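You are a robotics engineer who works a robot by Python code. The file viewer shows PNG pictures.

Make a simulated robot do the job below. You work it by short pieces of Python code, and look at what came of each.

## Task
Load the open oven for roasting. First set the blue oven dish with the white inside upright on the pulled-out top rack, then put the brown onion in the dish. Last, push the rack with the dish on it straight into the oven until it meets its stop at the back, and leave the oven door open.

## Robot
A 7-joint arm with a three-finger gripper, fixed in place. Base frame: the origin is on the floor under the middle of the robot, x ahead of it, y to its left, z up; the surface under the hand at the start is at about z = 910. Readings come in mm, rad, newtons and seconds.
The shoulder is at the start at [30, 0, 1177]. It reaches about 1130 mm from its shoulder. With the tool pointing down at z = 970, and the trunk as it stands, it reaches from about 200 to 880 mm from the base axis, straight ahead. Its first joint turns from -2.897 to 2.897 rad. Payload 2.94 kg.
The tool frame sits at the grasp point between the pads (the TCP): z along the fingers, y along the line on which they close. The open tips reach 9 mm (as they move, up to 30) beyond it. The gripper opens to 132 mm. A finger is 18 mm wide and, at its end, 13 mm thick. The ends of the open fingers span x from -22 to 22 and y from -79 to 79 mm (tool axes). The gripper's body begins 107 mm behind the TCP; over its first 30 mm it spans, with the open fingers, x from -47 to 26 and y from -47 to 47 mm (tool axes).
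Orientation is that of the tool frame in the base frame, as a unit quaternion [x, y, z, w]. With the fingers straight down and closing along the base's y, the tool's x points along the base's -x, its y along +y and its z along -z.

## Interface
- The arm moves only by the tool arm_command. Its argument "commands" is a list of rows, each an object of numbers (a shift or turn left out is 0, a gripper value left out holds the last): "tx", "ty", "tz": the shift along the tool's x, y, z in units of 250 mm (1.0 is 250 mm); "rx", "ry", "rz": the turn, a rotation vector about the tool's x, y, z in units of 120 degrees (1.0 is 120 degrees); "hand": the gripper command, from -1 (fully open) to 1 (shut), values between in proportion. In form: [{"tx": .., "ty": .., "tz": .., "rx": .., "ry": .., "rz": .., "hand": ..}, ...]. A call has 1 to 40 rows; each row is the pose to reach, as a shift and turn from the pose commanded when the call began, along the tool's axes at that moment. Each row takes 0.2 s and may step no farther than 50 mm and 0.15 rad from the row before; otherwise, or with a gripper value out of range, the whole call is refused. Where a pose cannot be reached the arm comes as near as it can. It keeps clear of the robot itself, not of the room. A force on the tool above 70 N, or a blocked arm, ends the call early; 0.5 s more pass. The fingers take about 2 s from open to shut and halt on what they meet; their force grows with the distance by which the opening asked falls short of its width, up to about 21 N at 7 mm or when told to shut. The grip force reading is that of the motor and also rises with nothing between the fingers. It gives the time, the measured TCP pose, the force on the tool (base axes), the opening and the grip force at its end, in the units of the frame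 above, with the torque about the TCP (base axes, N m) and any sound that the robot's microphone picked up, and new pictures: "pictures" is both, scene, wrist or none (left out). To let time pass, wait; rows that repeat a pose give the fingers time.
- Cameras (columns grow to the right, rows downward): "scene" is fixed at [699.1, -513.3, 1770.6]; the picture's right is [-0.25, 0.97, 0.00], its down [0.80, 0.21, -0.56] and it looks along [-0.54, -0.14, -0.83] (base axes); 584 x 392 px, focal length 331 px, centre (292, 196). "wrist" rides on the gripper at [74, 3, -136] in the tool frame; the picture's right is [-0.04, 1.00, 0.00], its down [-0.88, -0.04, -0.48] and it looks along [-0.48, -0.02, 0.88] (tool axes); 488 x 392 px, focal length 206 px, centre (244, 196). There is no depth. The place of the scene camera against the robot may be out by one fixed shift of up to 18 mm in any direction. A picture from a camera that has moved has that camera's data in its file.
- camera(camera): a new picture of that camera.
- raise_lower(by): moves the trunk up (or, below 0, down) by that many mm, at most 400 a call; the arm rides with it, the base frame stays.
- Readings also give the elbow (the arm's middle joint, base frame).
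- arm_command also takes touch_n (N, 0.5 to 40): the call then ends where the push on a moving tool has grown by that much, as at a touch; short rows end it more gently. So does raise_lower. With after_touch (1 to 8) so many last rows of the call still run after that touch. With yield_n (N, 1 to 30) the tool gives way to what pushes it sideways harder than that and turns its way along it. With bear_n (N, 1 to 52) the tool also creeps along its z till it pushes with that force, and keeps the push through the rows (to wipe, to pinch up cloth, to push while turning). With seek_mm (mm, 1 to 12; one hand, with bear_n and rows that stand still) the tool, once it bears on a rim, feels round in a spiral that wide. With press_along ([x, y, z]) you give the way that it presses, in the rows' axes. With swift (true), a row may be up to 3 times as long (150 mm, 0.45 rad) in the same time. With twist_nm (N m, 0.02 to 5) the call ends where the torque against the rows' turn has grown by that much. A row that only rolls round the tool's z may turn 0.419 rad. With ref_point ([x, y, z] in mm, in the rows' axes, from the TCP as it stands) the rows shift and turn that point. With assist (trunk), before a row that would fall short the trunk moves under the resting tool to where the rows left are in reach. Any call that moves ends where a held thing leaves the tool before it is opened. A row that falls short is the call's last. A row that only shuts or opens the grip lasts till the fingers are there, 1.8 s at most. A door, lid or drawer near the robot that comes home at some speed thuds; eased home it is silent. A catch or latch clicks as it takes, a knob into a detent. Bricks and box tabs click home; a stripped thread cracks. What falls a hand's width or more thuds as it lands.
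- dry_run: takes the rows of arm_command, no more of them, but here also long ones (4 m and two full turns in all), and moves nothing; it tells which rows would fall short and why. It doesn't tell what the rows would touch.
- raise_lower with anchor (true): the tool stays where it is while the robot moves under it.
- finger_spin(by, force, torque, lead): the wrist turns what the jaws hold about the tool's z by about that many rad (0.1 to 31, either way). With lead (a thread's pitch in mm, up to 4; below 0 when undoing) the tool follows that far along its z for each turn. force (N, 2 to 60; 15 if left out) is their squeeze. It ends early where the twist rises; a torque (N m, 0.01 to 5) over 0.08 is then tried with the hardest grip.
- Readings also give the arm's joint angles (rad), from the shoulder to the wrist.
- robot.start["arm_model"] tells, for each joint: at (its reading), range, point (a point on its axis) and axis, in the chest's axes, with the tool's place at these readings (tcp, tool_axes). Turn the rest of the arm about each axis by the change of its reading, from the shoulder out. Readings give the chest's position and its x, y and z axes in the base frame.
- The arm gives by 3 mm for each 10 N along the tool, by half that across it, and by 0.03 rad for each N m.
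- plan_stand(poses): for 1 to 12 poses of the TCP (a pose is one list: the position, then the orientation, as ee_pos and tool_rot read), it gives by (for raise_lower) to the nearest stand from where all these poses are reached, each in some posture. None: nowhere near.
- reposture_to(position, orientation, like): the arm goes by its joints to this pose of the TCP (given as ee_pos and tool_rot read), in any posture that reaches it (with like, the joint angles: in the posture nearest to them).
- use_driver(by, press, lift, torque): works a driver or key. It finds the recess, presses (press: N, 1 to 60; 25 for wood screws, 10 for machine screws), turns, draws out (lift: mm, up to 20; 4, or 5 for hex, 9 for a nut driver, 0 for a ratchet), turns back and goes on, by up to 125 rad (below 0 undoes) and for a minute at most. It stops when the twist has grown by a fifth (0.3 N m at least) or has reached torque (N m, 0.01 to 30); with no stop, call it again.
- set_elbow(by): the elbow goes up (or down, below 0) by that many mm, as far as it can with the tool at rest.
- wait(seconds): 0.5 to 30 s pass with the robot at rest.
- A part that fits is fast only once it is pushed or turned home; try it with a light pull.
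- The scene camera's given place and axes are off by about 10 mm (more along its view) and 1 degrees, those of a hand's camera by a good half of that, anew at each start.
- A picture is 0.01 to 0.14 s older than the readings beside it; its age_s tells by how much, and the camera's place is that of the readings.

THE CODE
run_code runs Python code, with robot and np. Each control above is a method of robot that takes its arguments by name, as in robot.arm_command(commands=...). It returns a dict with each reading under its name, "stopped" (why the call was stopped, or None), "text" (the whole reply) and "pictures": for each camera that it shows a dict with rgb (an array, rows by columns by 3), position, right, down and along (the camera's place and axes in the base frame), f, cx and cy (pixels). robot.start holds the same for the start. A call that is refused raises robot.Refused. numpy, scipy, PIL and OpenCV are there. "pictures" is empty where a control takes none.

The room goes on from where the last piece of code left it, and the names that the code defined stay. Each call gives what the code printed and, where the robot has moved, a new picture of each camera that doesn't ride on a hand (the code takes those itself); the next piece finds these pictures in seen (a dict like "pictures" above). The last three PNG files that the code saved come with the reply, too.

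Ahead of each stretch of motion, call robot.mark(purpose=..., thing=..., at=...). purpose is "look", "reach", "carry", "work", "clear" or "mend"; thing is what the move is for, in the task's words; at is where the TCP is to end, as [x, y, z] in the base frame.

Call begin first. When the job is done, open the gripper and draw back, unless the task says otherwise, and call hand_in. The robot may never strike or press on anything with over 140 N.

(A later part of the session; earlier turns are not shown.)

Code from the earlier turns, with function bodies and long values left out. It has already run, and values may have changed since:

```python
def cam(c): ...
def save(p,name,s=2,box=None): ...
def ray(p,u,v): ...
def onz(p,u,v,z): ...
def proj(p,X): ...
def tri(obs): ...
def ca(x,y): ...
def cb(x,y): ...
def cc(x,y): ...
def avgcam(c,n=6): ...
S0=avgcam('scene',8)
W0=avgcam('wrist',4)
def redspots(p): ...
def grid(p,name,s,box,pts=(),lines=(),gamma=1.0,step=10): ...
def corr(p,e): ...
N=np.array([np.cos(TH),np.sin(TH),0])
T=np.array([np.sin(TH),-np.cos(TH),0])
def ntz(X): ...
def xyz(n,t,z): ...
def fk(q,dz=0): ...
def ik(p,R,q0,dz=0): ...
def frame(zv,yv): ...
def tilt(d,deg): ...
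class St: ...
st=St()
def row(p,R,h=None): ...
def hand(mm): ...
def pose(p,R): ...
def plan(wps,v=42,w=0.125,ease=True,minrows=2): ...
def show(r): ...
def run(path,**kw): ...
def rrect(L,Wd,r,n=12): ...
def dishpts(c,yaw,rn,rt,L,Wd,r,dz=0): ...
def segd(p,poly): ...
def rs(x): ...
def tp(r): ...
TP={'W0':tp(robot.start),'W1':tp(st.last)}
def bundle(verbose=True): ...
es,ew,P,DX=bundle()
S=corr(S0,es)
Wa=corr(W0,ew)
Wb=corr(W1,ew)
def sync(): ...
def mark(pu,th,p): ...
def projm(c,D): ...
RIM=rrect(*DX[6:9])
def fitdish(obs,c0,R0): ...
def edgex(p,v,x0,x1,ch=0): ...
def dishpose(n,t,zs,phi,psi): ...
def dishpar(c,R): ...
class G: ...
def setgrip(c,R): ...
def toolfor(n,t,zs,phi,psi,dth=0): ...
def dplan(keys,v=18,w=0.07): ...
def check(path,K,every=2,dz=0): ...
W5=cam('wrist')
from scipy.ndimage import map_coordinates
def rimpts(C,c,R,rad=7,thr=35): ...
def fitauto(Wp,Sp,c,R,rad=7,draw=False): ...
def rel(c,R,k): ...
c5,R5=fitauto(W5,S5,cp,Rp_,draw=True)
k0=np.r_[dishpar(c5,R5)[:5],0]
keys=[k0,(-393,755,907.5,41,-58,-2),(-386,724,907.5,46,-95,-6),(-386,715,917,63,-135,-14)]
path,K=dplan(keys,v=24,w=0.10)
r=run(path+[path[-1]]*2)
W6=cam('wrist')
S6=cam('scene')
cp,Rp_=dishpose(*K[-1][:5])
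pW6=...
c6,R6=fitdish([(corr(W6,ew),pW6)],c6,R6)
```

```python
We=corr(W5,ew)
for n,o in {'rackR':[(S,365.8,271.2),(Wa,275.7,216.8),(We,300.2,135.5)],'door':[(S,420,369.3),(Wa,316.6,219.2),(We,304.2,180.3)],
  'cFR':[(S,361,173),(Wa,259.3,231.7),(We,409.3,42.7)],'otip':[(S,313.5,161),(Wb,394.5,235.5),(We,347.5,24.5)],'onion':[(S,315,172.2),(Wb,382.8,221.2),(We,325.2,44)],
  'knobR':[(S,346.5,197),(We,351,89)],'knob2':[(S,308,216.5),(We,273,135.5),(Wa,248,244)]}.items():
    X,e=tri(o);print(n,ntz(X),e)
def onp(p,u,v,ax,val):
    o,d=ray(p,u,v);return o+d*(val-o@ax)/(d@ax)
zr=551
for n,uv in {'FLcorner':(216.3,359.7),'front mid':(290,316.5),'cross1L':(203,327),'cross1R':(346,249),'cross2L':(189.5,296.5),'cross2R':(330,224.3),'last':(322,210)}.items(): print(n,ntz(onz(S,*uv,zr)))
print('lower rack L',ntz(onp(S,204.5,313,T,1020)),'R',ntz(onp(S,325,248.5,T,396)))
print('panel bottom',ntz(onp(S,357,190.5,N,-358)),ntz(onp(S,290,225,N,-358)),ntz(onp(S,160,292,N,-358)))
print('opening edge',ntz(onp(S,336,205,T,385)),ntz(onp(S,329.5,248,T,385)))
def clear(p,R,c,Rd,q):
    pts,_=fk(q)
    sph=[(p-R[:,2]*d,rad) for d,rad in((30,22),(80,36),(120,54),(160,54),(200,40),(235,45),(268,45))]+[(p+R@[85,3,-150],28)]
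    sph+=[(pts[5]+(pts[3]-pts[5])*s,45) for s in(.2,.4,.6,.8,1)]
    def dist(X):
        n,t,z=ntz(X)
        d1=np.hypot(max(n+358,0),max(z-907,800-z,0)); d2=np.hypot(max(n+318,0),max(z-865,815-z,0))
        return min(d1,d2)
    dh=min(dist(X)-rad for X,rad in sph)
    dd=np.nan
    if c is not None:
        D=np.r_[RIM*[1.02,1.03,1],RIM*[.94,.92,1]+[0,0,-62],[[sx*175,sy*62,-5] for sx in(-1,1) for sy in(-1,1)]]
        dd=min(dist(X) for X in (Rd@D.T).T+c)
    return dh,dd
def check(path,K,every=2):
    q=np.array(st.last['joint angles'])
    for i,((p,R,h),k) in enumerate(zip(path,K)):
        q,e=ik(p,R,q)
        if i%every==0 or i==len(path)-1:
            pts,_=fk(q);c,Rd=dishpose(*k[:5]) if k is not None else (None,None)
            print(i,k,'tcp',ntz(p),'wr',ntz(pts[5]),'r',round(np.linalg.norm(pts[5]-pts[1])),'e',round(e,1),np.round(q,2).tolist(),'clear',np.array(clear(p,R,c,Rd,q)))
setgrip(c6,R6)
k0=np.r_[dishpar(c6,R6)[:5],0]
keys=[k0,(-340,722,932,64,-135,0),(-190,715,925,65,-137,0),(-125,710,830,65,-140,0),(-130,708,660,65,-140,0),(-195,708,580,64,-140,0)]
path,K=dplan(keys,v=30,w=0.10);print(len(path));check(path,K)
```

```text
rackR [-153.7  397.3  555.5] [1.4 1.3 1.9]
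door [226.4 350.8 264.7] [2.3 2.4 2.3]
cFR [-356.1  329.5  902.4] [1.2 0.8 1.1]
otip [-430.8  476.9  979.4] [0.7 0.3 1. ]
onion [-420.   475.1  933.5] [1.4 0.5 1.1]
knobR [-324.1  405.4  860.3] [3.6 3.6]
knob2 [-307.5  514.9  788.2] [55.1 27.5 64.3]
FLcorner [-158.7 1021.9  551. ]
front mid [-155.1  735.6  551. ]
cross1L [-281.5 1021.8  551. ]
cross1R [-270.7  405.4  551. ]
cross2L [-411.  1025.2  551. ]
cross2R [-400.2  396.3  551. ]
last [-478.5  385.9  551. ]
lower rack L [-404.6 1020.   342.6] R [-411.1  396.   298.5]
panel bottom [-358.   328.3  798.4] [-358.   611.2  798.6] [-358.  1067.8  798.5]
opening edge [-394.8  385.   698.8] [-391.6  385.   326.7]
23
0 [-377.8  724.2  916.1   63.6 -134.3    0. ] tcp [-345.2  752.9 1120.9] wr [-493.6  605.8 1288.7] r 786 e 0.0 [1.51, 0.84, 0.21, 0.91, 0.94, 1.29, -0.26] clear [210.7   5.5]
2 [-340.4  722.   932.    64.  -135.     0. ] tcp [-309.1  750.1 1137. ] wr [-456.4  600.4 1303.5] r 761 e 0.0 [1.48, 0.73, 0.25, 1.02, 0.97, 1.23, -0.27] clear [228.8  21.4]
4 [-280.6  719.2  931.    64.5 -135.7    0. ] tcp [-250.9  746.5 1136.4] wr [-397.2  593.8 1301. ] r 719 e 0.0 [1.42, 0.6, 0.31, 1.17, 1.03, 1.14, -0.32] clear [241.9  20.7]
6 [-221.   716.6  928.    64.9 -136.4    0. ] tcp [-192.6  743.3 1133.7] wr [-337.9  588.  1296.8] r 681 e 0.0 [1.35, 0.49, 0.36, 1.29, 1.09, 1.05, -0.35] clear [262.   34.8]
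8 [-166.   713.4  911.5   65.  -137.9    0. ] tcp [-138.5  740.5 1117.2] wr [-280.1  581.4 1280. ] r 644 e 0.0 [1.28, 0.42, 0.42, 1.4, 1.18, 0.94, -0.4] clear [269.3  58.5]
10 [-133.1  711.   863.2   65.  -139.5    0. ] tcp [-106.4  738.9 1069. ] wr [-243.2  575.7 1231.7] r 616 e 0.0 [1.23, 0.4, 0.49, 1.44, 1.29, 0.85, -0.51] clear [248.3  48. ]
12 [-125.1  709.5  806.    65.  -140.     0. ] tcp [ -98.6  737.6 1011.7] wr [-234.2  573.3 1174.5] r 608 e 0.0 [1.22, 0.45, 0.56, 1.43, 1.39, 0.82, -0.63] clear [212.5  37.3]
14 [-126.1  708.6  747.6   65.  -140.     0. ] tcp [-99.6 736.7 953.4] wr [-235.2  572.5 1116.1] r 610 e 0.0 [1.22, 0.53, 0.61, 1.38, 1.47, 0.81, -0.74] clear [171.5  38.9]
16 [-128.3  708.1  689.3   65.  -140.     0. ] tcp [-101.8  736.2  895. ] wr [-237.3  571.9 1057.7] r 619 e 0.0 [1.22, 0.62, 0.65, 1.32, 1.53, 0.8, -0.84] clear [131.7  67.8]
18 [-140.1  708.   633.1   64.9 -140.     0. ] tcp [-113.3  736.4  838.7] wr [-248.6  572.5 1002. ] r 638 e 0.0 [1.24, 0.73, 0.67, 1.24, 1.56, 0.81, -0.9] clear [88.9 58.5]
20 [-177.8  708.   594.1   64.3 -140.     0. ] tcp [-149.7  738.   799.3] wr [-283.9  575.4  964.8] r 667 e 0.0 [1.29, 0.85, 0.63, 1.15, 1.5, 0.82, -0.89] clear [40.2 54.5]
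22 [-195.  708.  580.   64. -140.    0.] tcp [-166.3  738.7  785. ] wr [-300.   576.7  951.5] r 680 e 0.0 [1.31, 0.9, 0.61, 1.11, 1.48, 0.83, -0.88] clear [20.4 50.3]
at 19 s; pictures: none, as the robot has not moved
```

```python
keys=[k0,(-345,722,933,64.5,-135,0),(-190,718,927,66,-138,0),(-122,714,830,66,-142,0),(-128,712,660,66,-143,0),(-186,712,578,64,-143,0)]
path,K=dplan(keys,v=30,w=0.10);check(path,K,every=30)
d=robot.dry_run(commands=[row(*a) for a in path])['text'];print(d)
assert 'every row' in d
r=run(path+[path[-1]]*2)
W7=cam('wrist');S7=avgcam('scene',3);TP['W7']=tp(r)
def carry(c,R,k0_,k1_):
    p0,R0=TP[k0_];p1,R1=TP[k1_];M=R1@R0.T;return p1+M@(c-p0),M@R
c7,R7=carry(c6,R6,'W6','W7');print(dishpar(c7,R7))
D=(R7@RIM.T).T+c7
grid(W7,'a.png',3,(0,0,488,392),lines=[projm(corr(W7,ew),D)])
grid(S7,'b.png',6,(160,160,400,380),lines=[projm(S,D)])
```

```text
0 [-378.   724.2  916.6   63.7 -134.3    0. ] tcp [-345.6  752.6 1121.4] wr [-494.2  605.3 1288.9] r 786 e 0.0 [1.51, 0.84, 0.21, 0.91, 0.95, 1.29, -0.26] clear [211.1   6. ]
22 [-186.  712.  578.   64. -143.    0.] tcp [-159.   744.2  783. ] wr [-284.   575.4  949.5] r 672 e 0.0 [1.29, 0.88, 0.64, 1.13, 1.55, 0.79, -0.9] clear [32.2 53.9]
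every row is in reach
rows 25 stopped None
clock: 24.6
ee_pos: [416.3, -639.9, 784.7]
tool_rot: [0.683, 0.583, 0.289, 0.331]
contact_force: [-0.2, 0.1, -17.9]
mean force: [-0.34, 0.03, -16.93]
wrist_torque: [-0.09, -0.29, -0.01]
opening: 4.6
finger_force: 20.3
joint angles: [1.292, 0.86, 0.642, 1.147, 1.578, 0.805, -0.932]
elbow: [139.8, -382.7, 1296.5]
joints allow a turn about the tool's z of: [4.014, -2.618]
trunk travel left (down, up): [-241.0, 299.0]
chest position: [4.8, -7.8, 1177.0]
chest axes: [[1.0, 0.0, -0.0036], [0.0, 1.0, 0.0065], [0.0036, -0.0065, 1.0]]
ntz [-158.1  746.8  784.7] F [ -0.1  -0.2 -17.9] tq [-0.27, 0.14, -0.01] zax [0.471, 0.634, -0.614] yax [0.357, 0.499, 0.79]
[-181.8  708.9  581.9   63.7 -143.3   -1.4]
at 25 s; pictures: scene, a.png, b.png
```

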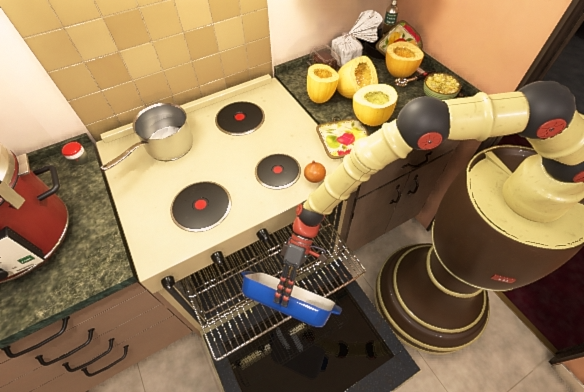

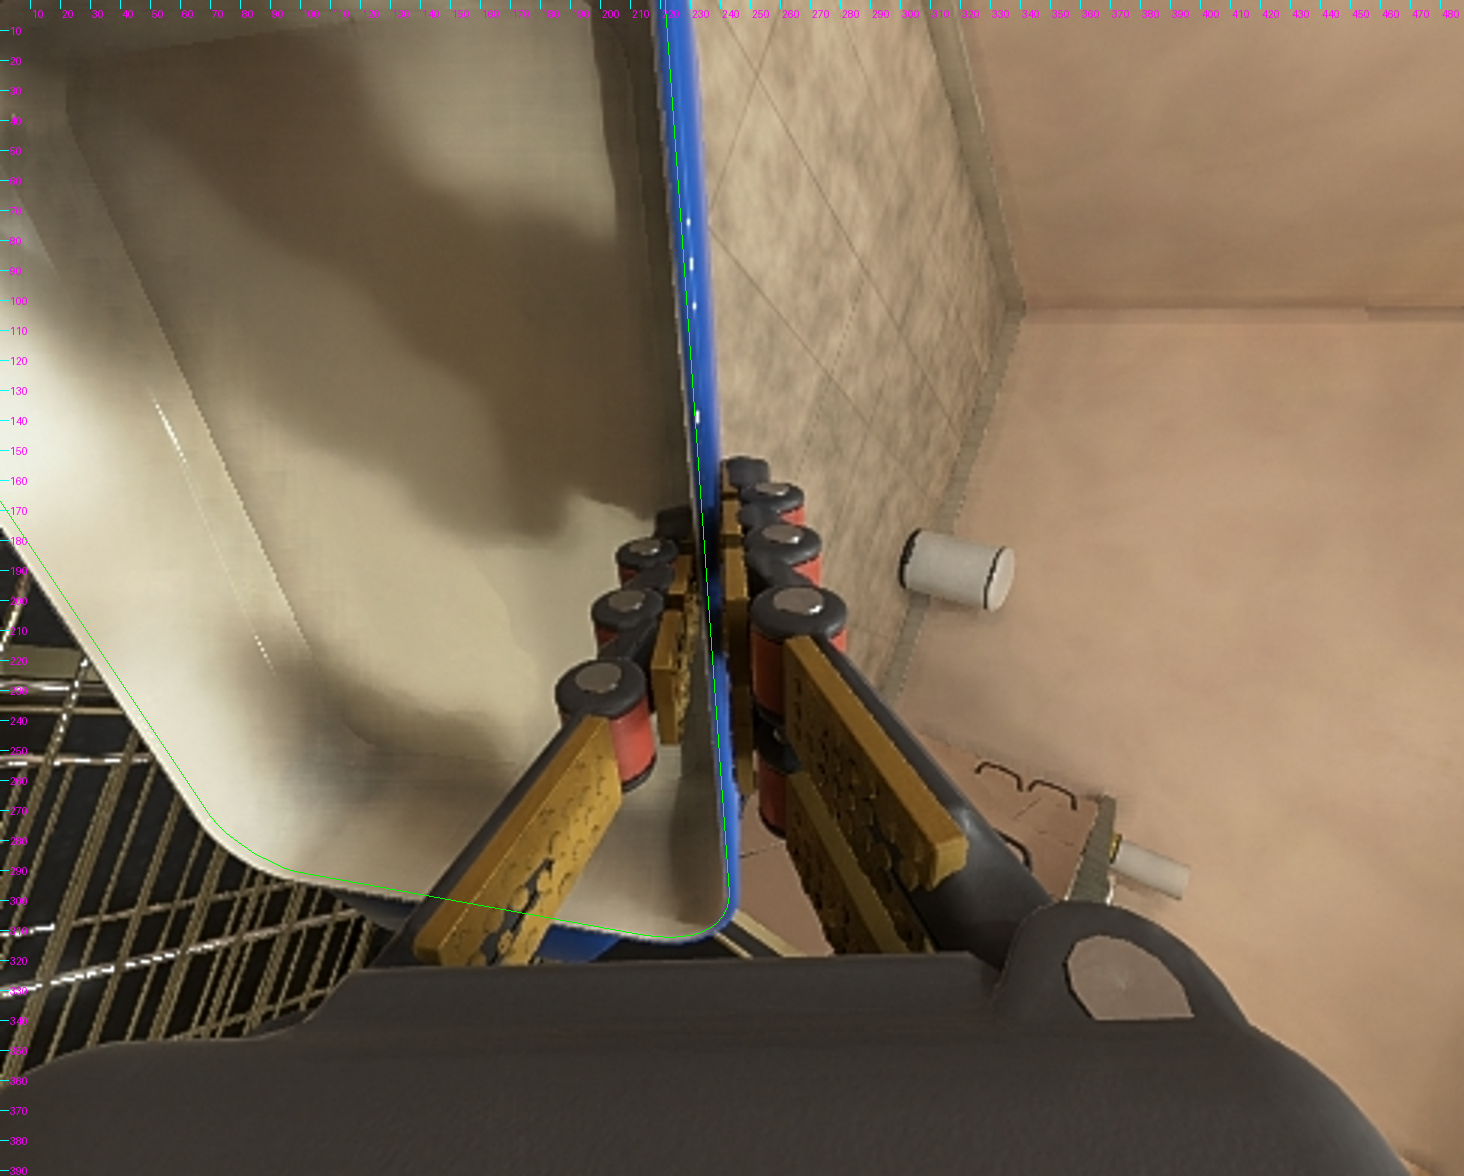

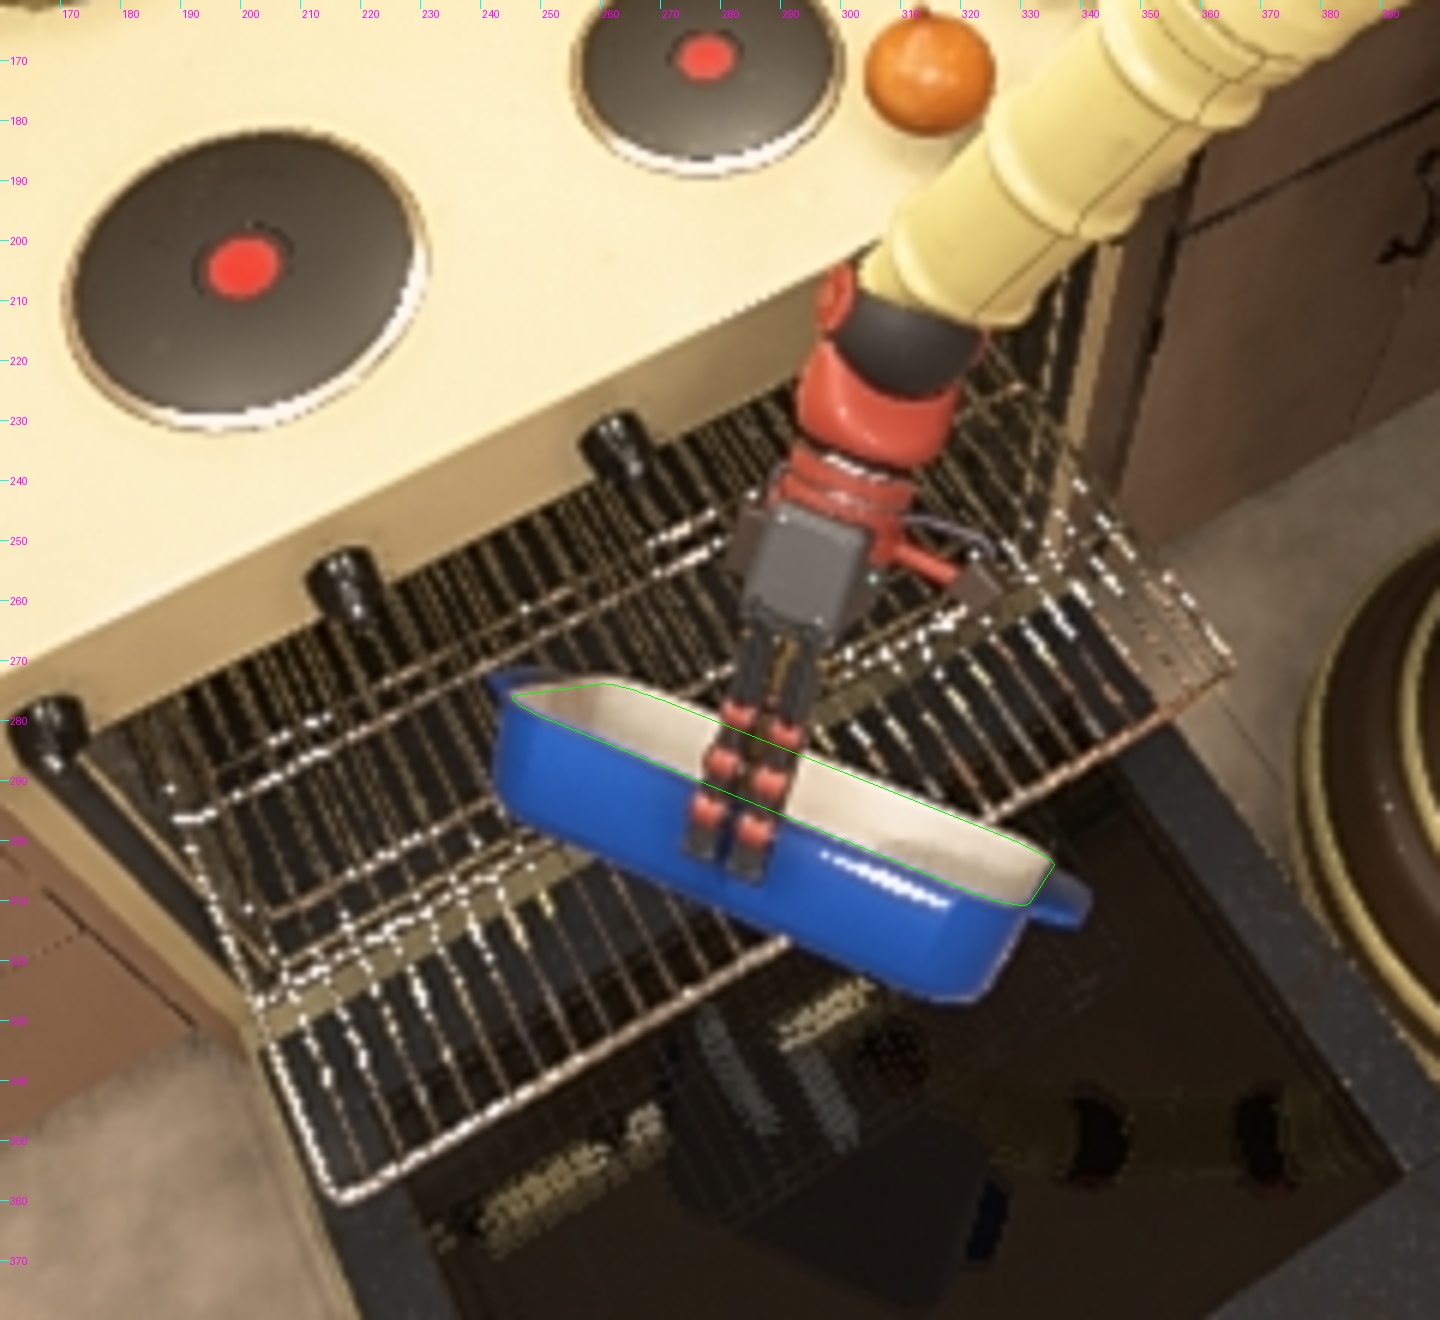

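```python
pW7=np.array([(658,10),(674,200),(694,450),(722,820),(726,900),(700,936),(660,941),(570,925),(400,898),(300,883),(215,835),(150,745),(80,645),(5,537)])/3
pS7=np.array([(515,697),(600,683),(700,715),(850,772),(1000,828),(1053,862),(1025,904),(900,860),(820,829),(650,757),(560,718)])/6+[160,160]
c7,R7=fitdish([(corr(W7,ew),pW7),(S,pS7)],c7,R7);rel(c7,R7,'W7');print(dishpar(c7,R7))
k0=np.r_[dishpar(c7,R7)[:5],0]
setgrip(*dishpose(*k0[:5]))
print('roll of tool x vs dish x',np.degrees(G.R[:,0]))
keys=[k0,(-172,708,569,60,-115,0),(-188,708,559,55,-93,2),(-275,708,557,40,-90,4),(-372,708,557,16,-90,4)]
path,K=dplan(keys,v=18,w=0.085);print(len(path));check(path,K)
print(robot.dry_run(commands=[row(*a) for a in path])['text'])
Wg=corr(W7,ew)
grid(W7,'a.png',8,(0,180,150,370),lines=[projm(Wg,np.array([xyz(n,t,555) for t in (700,1020)])) for n in(-277,-405)],gamma=.7)
```

```text
centre [-191.1  701.4  694.4] x [-0.801, 0.598, -0.023] y [0.254, 0.374, 0.892] tilt 63.2 res [0.2 0.2 0.3 0.  0.6 0.1 0.  0.5 0.1 0.8 0.2 0.3 0.1 0.3 0.1 0.6 0.8 0.4
 0.1 0.2 0.3 0.1 0.2 0.3 0.6]
W7 rim mid in tool [-1.4 -0.9 -9.3] theta 0.2 yaw,roll [-0.3  0.9]
[-184.2  706.7  582.3   63.1 -143.2   -1.3]
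roll of tool x vs dish x [-57.3   0.8  -0.4]
22
0 [-183.1  706.8  581.8   63.1 -142.2    0. ] tcp [-157.1  743.9  782.5] wr [-285.1  577.6  949.1] r 674 e 0.0 [1.29, 0.89, 0.62, 1.13, 1.54, 0.8, -0.9] clear [32.2 56.3]
2 [-177.7  707.2  578.6   62.6 -135.5    0. ] tcp [-146.4  742.3  778.9] wr [-291.8  593.   947.4] r 691 e 0.0 [1.29, 0.94, 0.58, 1.1, 1.41, 0.85, -0.86] clear [30.7 74.5]
4 [-173.4  707.7  574.1   61.5 -125.9    0. ] tcp [-133.7  739.2  773.5] wr [-299.5  618.2  945.7] r 716 e 0.0 [1.28, 1.01, 0.51, 1.04, 1.23, 0.94, -0.81] clear [ 25.1 100.5]
6 [-172.   708.   569.6   60.2 -116.2    0. ] tcp [-123.6  734.3  767.7] wr [-303.7  644.6  944.8] r 740 e 0.0 [1.27, 1.08, 0.45, 0.97, 1.07, 1.02, -0.78] clear [ 21.2 127.2]
8 [-173.9  708.   565.3   58.8 -106.7    0.3] tcp [-117.5  727.2  762.1] wr [-304.9  670.2  945. ] r 762 e 0.0 [1.25, 1.14, 0.4, 0.9, 0.93, 1.11, -0.77] clear [ 20.3 154.9]
10 [-180.2  708.   561.1   57.1  -97.3    1.2] tcp [-115.7  718.5  756. ] wr [-301.3  693.8  947.8] r 780 e 0.0 [1.23, 1.2, 0.35, 0.84, 0.8, 1.19, -0.78] clear [ 24.8 180.1]
12 [-207.1  708.   558.1   51.5  -91.5    2.7] tcp [-124.   712.4  745.8] wr [-286.1  707.2  959.1] r 782 e 0.0 [1.21, 1.2, 0.34, 0.83, 0.66, 1.15, -0.77] clear [ 40.3 187.9]
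14 [-258.7  708.   557.1   43.1  -90.1    3.9] tcp [-149.8  710.5  730.5] wr [-274.1  709.3  967.9] r 777 e 0.0 [1.19, 1.17, 0.35, 0.85, 0.52, 1.03, -0.72] clear [ 40.3 172.8]
16 [-305.4  708.   557.    33.5  -90.     4. ] tcp [-170.2  710.2  710. ] wr [-252.7  709.3  965. ] r 770 e 0.0 [1.16, 1.15, 0.37, 0.88, 0.38, 0.9, -0.62] clear [ 44.5 165.8]
18 [-345.   708.   557.    23.7  -90.     4. ] tcp [-187.2  710.2  685.1] wr [-225.5  709.3  950.3] r 765 e 0.0 [1.13, 1.15, 0.39, 0.89, 0.2, 0.77, -0.47] clear [ 54.  168.8]
20 [-368.5  708.   557.    17.1  -90.     4. ] tcp [-197.7  710.2  665.9] wr [-204.8  709.3  933.8] r 764 e 0.0 [1.1, 1.16, 0.4, 0.89, 0.04, 0.7, -0.33] clear [ 62.1 175.8]
21 [-372.  708.  557.   16.  -90.    4.] tcp [-199.3  710.2  662.7] wr [-201.4  709.3  930.7] r 764 e 0.0 [1.1, 1.17, 0.41, 0.88, 0.01, 0.69, -0.31] clear [ 63.4 177.2]
every row is in reach
at 25 s; pictures: scene, a.png
```

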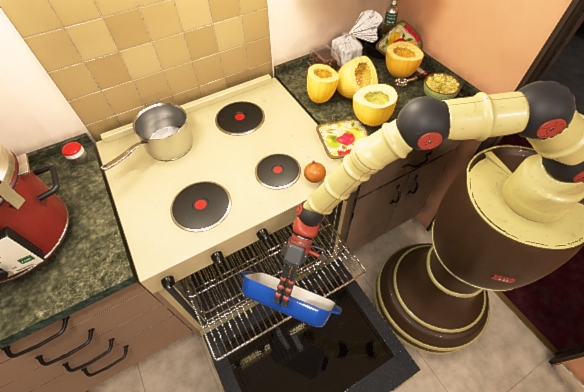

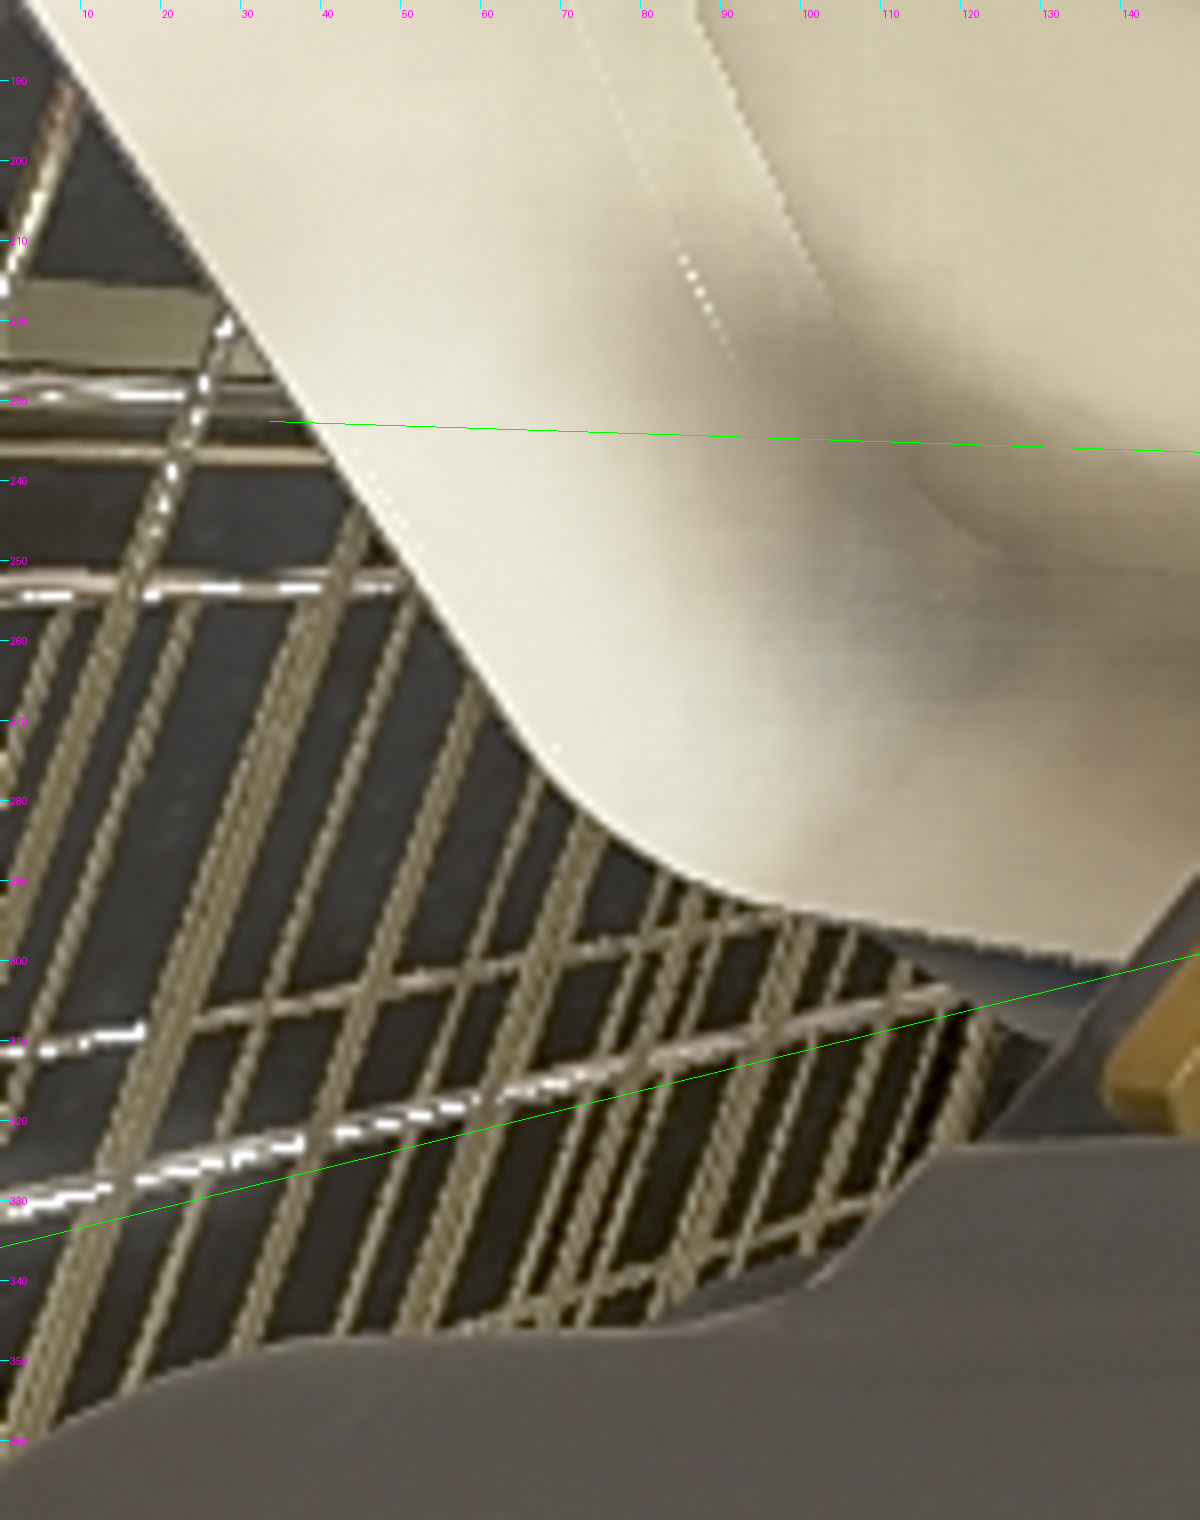

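```python
r=run(path+[path[-1]]*2)
W8=cam('wrist');S8=avgcam('scene',3);TP['W8']=tp(r)
c8,R8=dishpose(*K[-1][:5])
D=(R8@RIM.T).T+c8
Wh=corr(W8,ew)
bar=np.array([xyz(-154,t,555) for t in np.linspace(640,1020,10)])
grid(W8,'a.png',3,(0,0,488,392),lines=[projm(Wh,D),projm(Wh,bar)])
grid(S8,'b.png',6,(160,160,400,380),lines=[projm(S,D)])
```

```text
rows 24 stopped None
clock: 30.2
ee_pos: [365.0, -644.8, 663.8]
tool_rot: [0.393, 0.92, 0.006, 0.002]
contact_force: [-0.2, 0.8, -11.8]
mean force: [0.75, 0.25, -11.3]
wrist_torque: [0.37, -0.44, 0.0]
opening: 7.0
finger_force: 21.3
joint angles: [1.098, 1.145, 0.41, 0.904, 0.019, 0.679, -0.305]
elbow: [225.4, -379.5, 1231.2]
joints allow a turn about the tool's z of: [3.316, -2.618]
trunk travel left (down, up): [-241.0, 299.0]
chest position: [5.3, -7.3, 1177.1]
chest axes: [[1.0, 0.0001, -0.004], [0.0, 1.0, 0.0061], [0.004, -0.0061, 1.0]]
ntz [-197.8  714.   663.8] F [  0.4  -0.7 -11.8] tq [-0.05, 0.57, 0.0] zax [0.013, -0.001, -1.0] yax [1.0, 0.022, 0.013]
at 30 s; pictures: scene, a.png, b.png
```

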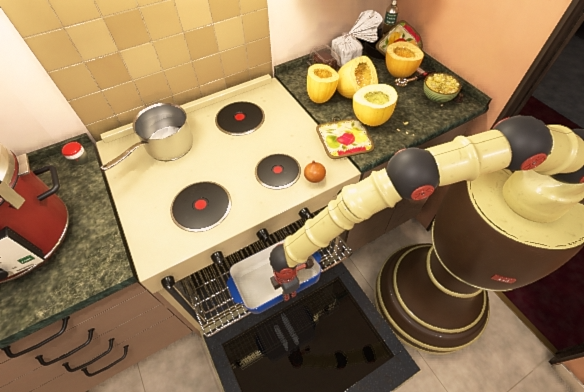

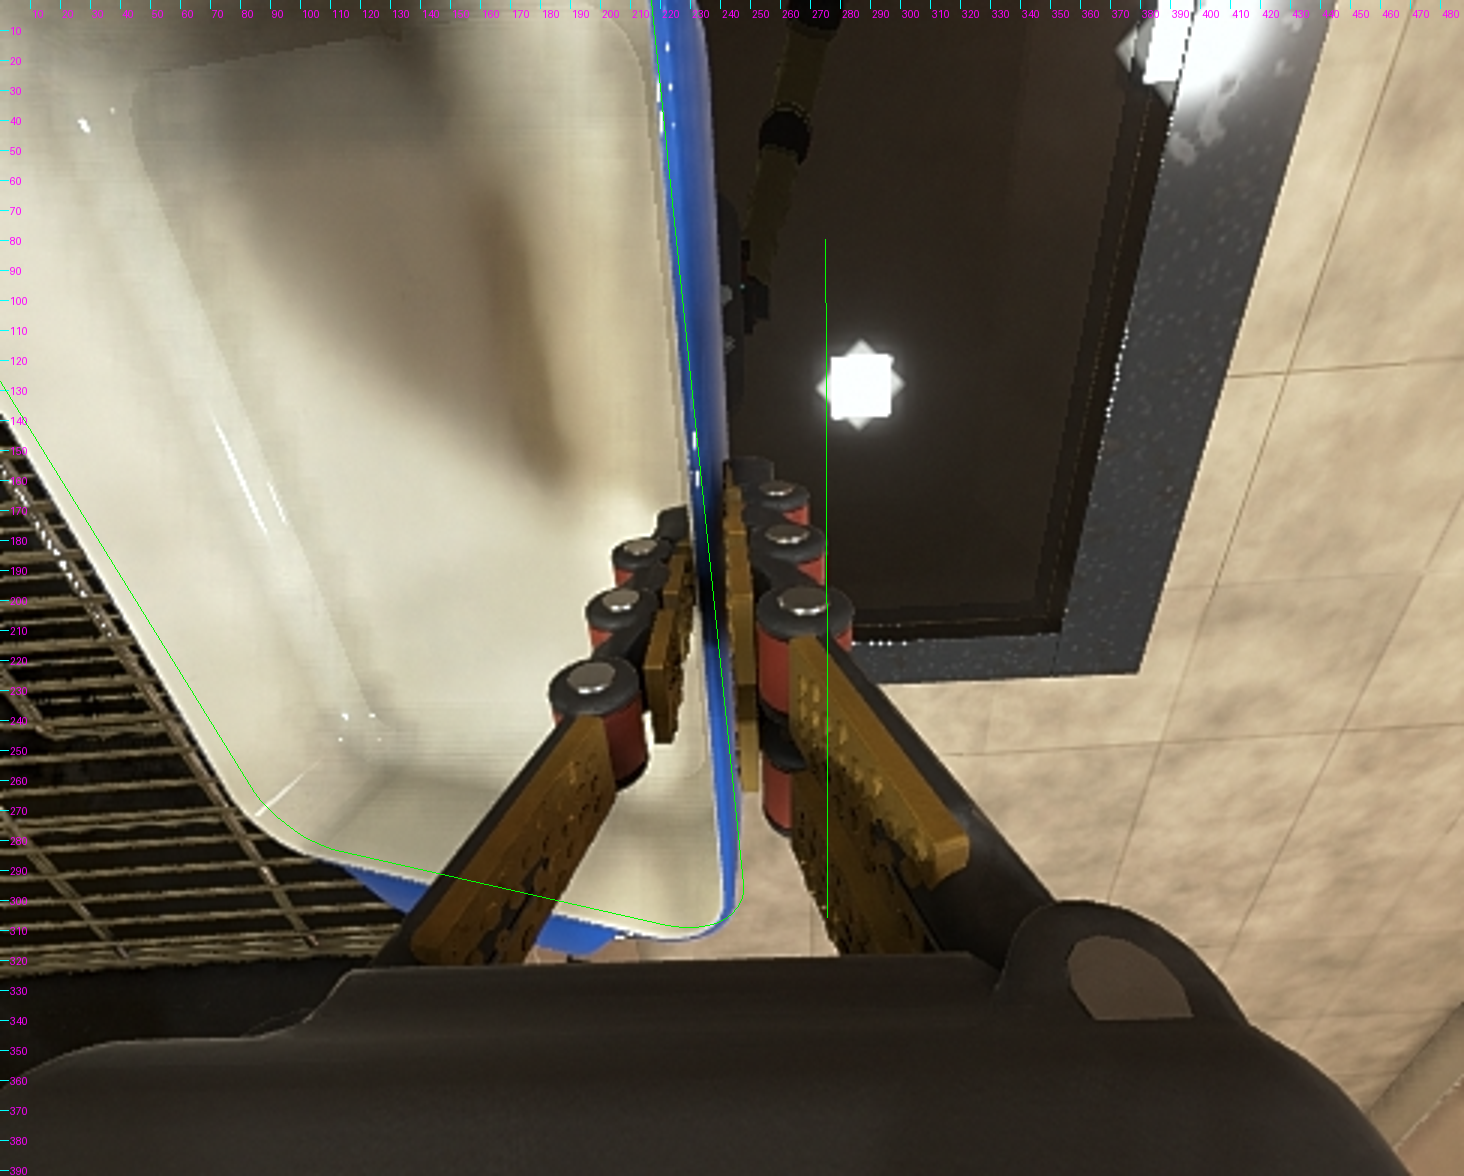

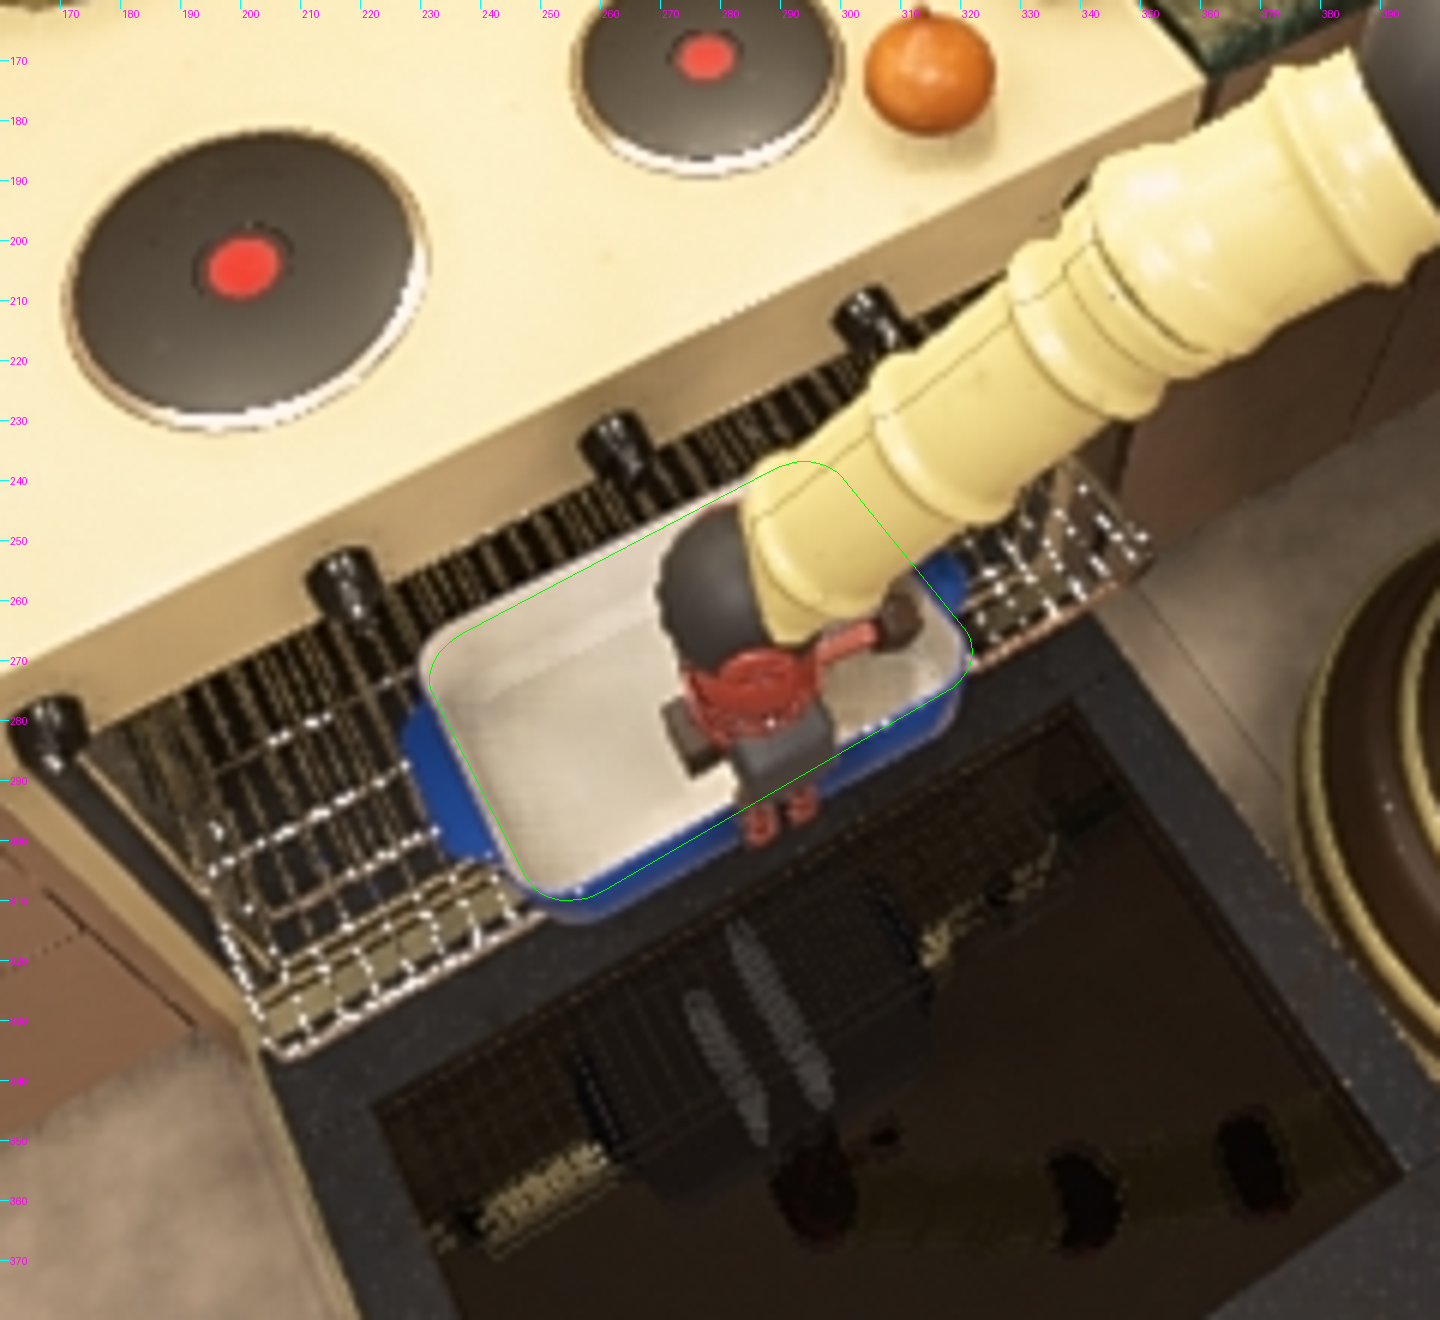

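```python
pW8=np.array([(654,10),(670,200),(691,450),(718,820),(722,900),(698,933),(660,938),(570,918),(400,878),(310,855),(240,803),(180,712),(100,580),(5,425)])/3
pS8=np.array([(420,665),(450,625),(550,578),(650,531),(735,490),(968,650),(945,688),(860,737),(700,828),(620,873),(570,896),(520,868),(480,795),(445,728)])/6+[160,160]
c8,R8=fitdish([(Wh,pW8),(S,pS8)],c8,R8);rel(c8,R8,'W8');print(dishpar(c8,R8))
for q in [(290,1058),(420,985),(530,922),(1000,655),(1140,575)]: print(ntz(onz(S,160+q[0]/6,160+q[1]/6,555)))
for q in [(410,1108),(840,848),(1200,645)]: print('orig',ntz(onz(S,*cb(*q),555)))
for z in (545,550,555): print(z,'cross2 wrist',ntz(onz(Wh,5/3,472/3,z)),ntz(onz(Wh,312/3,940/3,z)),'cross1 scene',ntz(onz(S,160+215/6,160+870/6,z)),ntz(onz(S,160+405/6,160+765/6,z)))
```

```text
centre [-304.   710.5  643.5] x [-0.032, 0.999, -0.003] y [0.964, 0.031, 0.264] tilt 15.3 res [0.2 0.1 0.6 0.1 0.8 0.4 0.1 0.2 0.4 0.1 0.8 0.  0.  0.2 0.7 0.3 0.1 0.5
 0.6 0.4 0.6 0.3 0.4 0.7 0.6 1.3 0.3 0.4]
W8 rim mid in tool [ 0.1 -3.  -8. ] theta 3.8 yaw,roll [-0.5  0.1]
[-376.2  708.   559.7   15.3  -91.8   -0.2]
[-241.  1016.6  555. ]
[-240.   934.1  555. ]
[-239.7  861.5  555. ]
[-237.2  522.3  555. ]
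[-236.6  410.8  555. ]
orig [-154.3 1015.4  555. ]
orig [-154.6  735.7  555. ]
orig [-147.1  475.8  555. ]
545 cross2 wrist [-500.7  699.8  545. ] [-501.8 1028.3  545. ] cross1 scene [-371.1 1016.7  545. ] [-372.2  887.5  545. ]
550 cross2 wrist [-494.6  698.6  550. ] [-495.7 1020.7  550. ] cross1 scene [-369.  1016.1  550. ] [-370.1  887.4  550. ]
555 cross2 wrist [-488.6  697.5  555. ] [-489.6 1013.2  555. ] cross1 scene [-366.9 1015.5  555. ] [-368.   887.3  555. ]
at 30 s; pictures: none, as the robot has not moved
```

```python
def rackfront(Sp,ts=(900,1000),z=555,rng=(-430,-130)):
    a=np.asarray(Sp['rgb'],float).mean(2);ns=np.arange(rng[0],rng[1],1.);v=[]
    for n in ns:
        uv=projm(S,np.array([xyz(n,t,z) for t in np.linspace(*ts,40)]))-0.5
        v.append(np.percentile(map_coordinates(a,[uv[:,1],uv[:,0]],order=1),30))
    v=np.array(v);from scipy.signal import find_peaks
    pk,_=find_peaks(v,prominence=25);return [(ns[i],round(v[i])) for i in pk]
print(rackfront(S0),rackfront(S8))
kk=K[-1].copy()
keys=[kk,(-286,708,555,16,-90,3)]
path,K=dplan(keys,v=16,w=0.085)
mark('mend','top rack',path[-1][0])
r=run(path)
W9=cam('wrist');S9=avgcam('scene',3);TP['W9']=tp(r)
print(rackfront(S9))
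grid(W9,'a.png',2,(0,0,488,392))
grid(S9,'b.png',5,(160,180,400,392))
```

```text
[(np.float64(-403.0), 111), (np.float64(-321.0), 101), (np.float64(-292.0), 110), (np.float64(-278.0), 149), (np.float64(-154.0), 178)] [(np.float64(-367.0), 109), (np.float64(-321.0), 102), (np.float64(-292.0), 115), (np.float64(-280.0), 108), (np.float64(-259.0), 112), (np.float64(-243.0), 157)]
rows 9 stopped None
clock: 32.3
ee_pos: [426.5, -584.3, 660.5]
tool_rot: [0.393, 0.92, 0.012, 0.008]
contact_force: [0.2, -0.8, -11.2]
wrist_torque: [0.22, -0.59, -0.04]
opening: 6.4
finger_force: 20.9
joint angles: [0.986, 1.093, 0.454, 0.969, 0.049, 0.62, -0.22]
elbow: [261.6, -351.8, 1244.7]
joints allow a turn about the tool's z of: [3.142, -2.793]
trunk travel left (down, up): [-241.0, 299.0]
chest position: [5.0, -7.3, 1177.3]
chest axes: [[1.0, 0.0, -0.0046], [0.0, 1.0, 0.0057], [0.0046, -0.0057, 1.0]]
ntz [-111.6  714.7  660.5] F [ -0.4   0.7 -11.2] tq [-0.26, 0.57, -0.04] zax [0.028, 0.006, -1.0] yax [0.999, 0.022, 0.028]
[(np.float64(-425.0), 60), (np.float64(-358.0), 132), (np.float64(-321.0), 102), (np.float64(-292.0), 106), (np.float64(-280.0), 104), (np.float64(-268.0), 111), (np.float64(-233.0), 159)]
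at 32 s; pictures: scene, a.png, b.png
```

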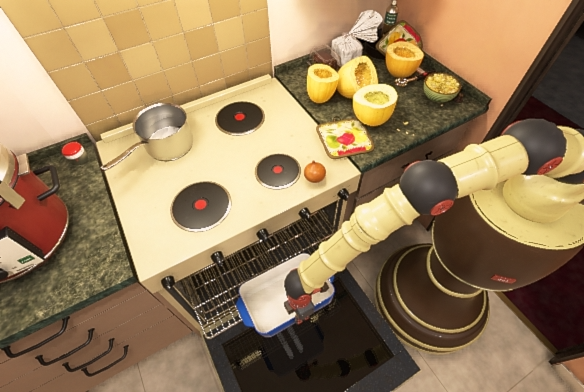

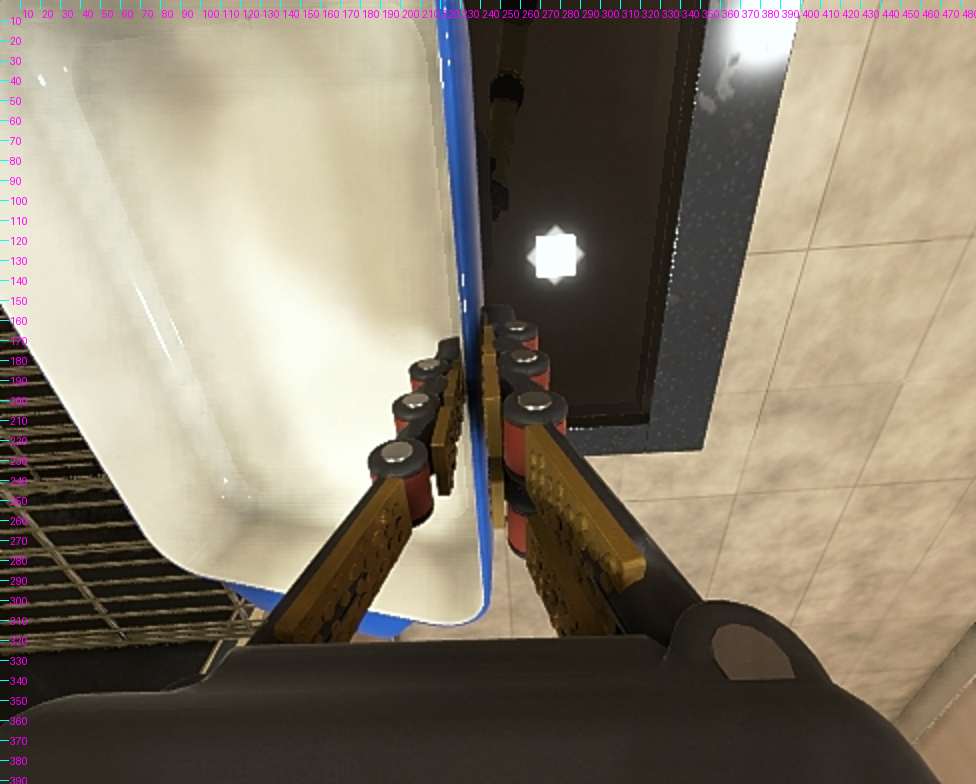

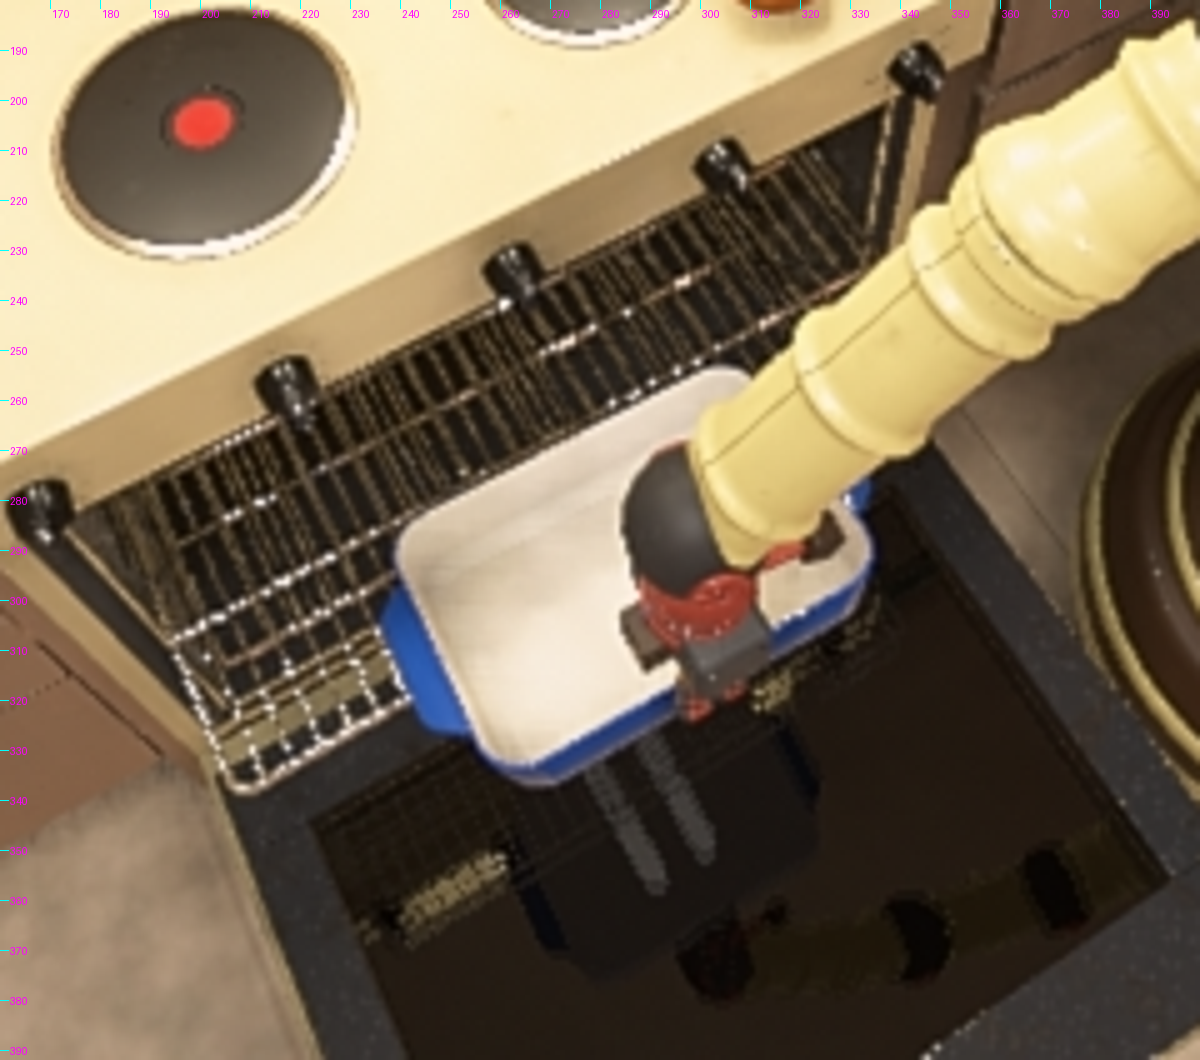

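```python
kk=K[-1].copy()
keys=[kk,(-320,706,560,9,-89,5),(-400,705,560,6,-88.5,5)]
path,K=dplan(keys,v=16,w=0.085);check(path,K,every=3)
mark('carry','blue oven dish',xyz(-275,708,612))
r=run(path)
W10=cam('wrist');S10=avgcam('scene',3);TP['W10']=tp(r)
print(rackfront(S10))
grid(W10,'a.png',2,(0,0,488,392))
grid(S10,'b.png',5,(160,180,400,392))
```

```text
0 [-289.1  707.8  555.6   15.2  -89.9    3.2] tcp [-115.   709.7  658.9] wr [-117.1  708.8  926.9] r 744 e 0.0 [0.98, 1.11, 0.45, 0.95, 0.01, 0.63, -0.2] clear [147.7 192.1]
3 [-326.7  705.9  560.     8.6  -88.9    5. ] tcp [-142.6  704.6  642.5] wr [-105.4  703.   907.9] r 744 e 0.0 [0.97, 1.13, 0.47, 0.93, -0.25, 0.59, 0.02] clear [144.1 179.7]
6 [-375.1  705.1  560.     6.3  -88.6    5. ] tcp [-188.2  702.6  635.3] wr [-140.8  700.5  899.1] r 751 e 0.0 [1.02, 1.16, 0.46, 0.9, -0.31, 0.59, 0.01] clear [105.6 176.8]
9 [-400.   705.   560.     6.   -88.5    5. ] tcp [-212.7  702.3  634.2] wr [-163.8  700.1  897.7] r 757 e 0.0 [1.05, 1.18, 0.45, 0.88, -0.32, 0.59, -0.02] clear [ 82.5 176.9]
rows 10 stopped None
clock: 34.6
ee_pos: [350.5, -648.1, 635.1]
tool_rot: [0.376, 0.922, -0.086, -0.032]
contact_force: [0.0, 0.8, -11.6]
wrist_torque: [0.43, -0.48, 0.02]
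opening: 8.2
finger_force: 20.5
joint angles: [1.049, 1.164, 0.45, 0.904, -0.314, 0.586, -0.016]
elbow: [243.1, -371.0, 1217.7]
joints allow a turn about the tool's z of: [2.967, -2.967]
trunk travel left (down, up): [-241.0, 299.0]
chest position: [4.5, -7.5, 1177.3]
chest axes: [[1.0, 0.0, -0.0042], [0.0, 1.0, 0.0059], [0.0042, -0.0059, 1.0]]
ntz [-210.4  706.1  635.1] F [  0.6  -0.6 -11.6] tq [-0.04, 0.64, 0.02] zax [-0.183, 0.008, -0.983] yax [0.983, -0.01, -0.183]
[(np.float64(-339.0), 151), (np.float64(-321.0), 101), (np.float64(-292.0), 116), (np.float64(-280.0), 110), (np.float64(-258.0), 116)]
at 35 s; pictures: scene, a.png, b.png
```

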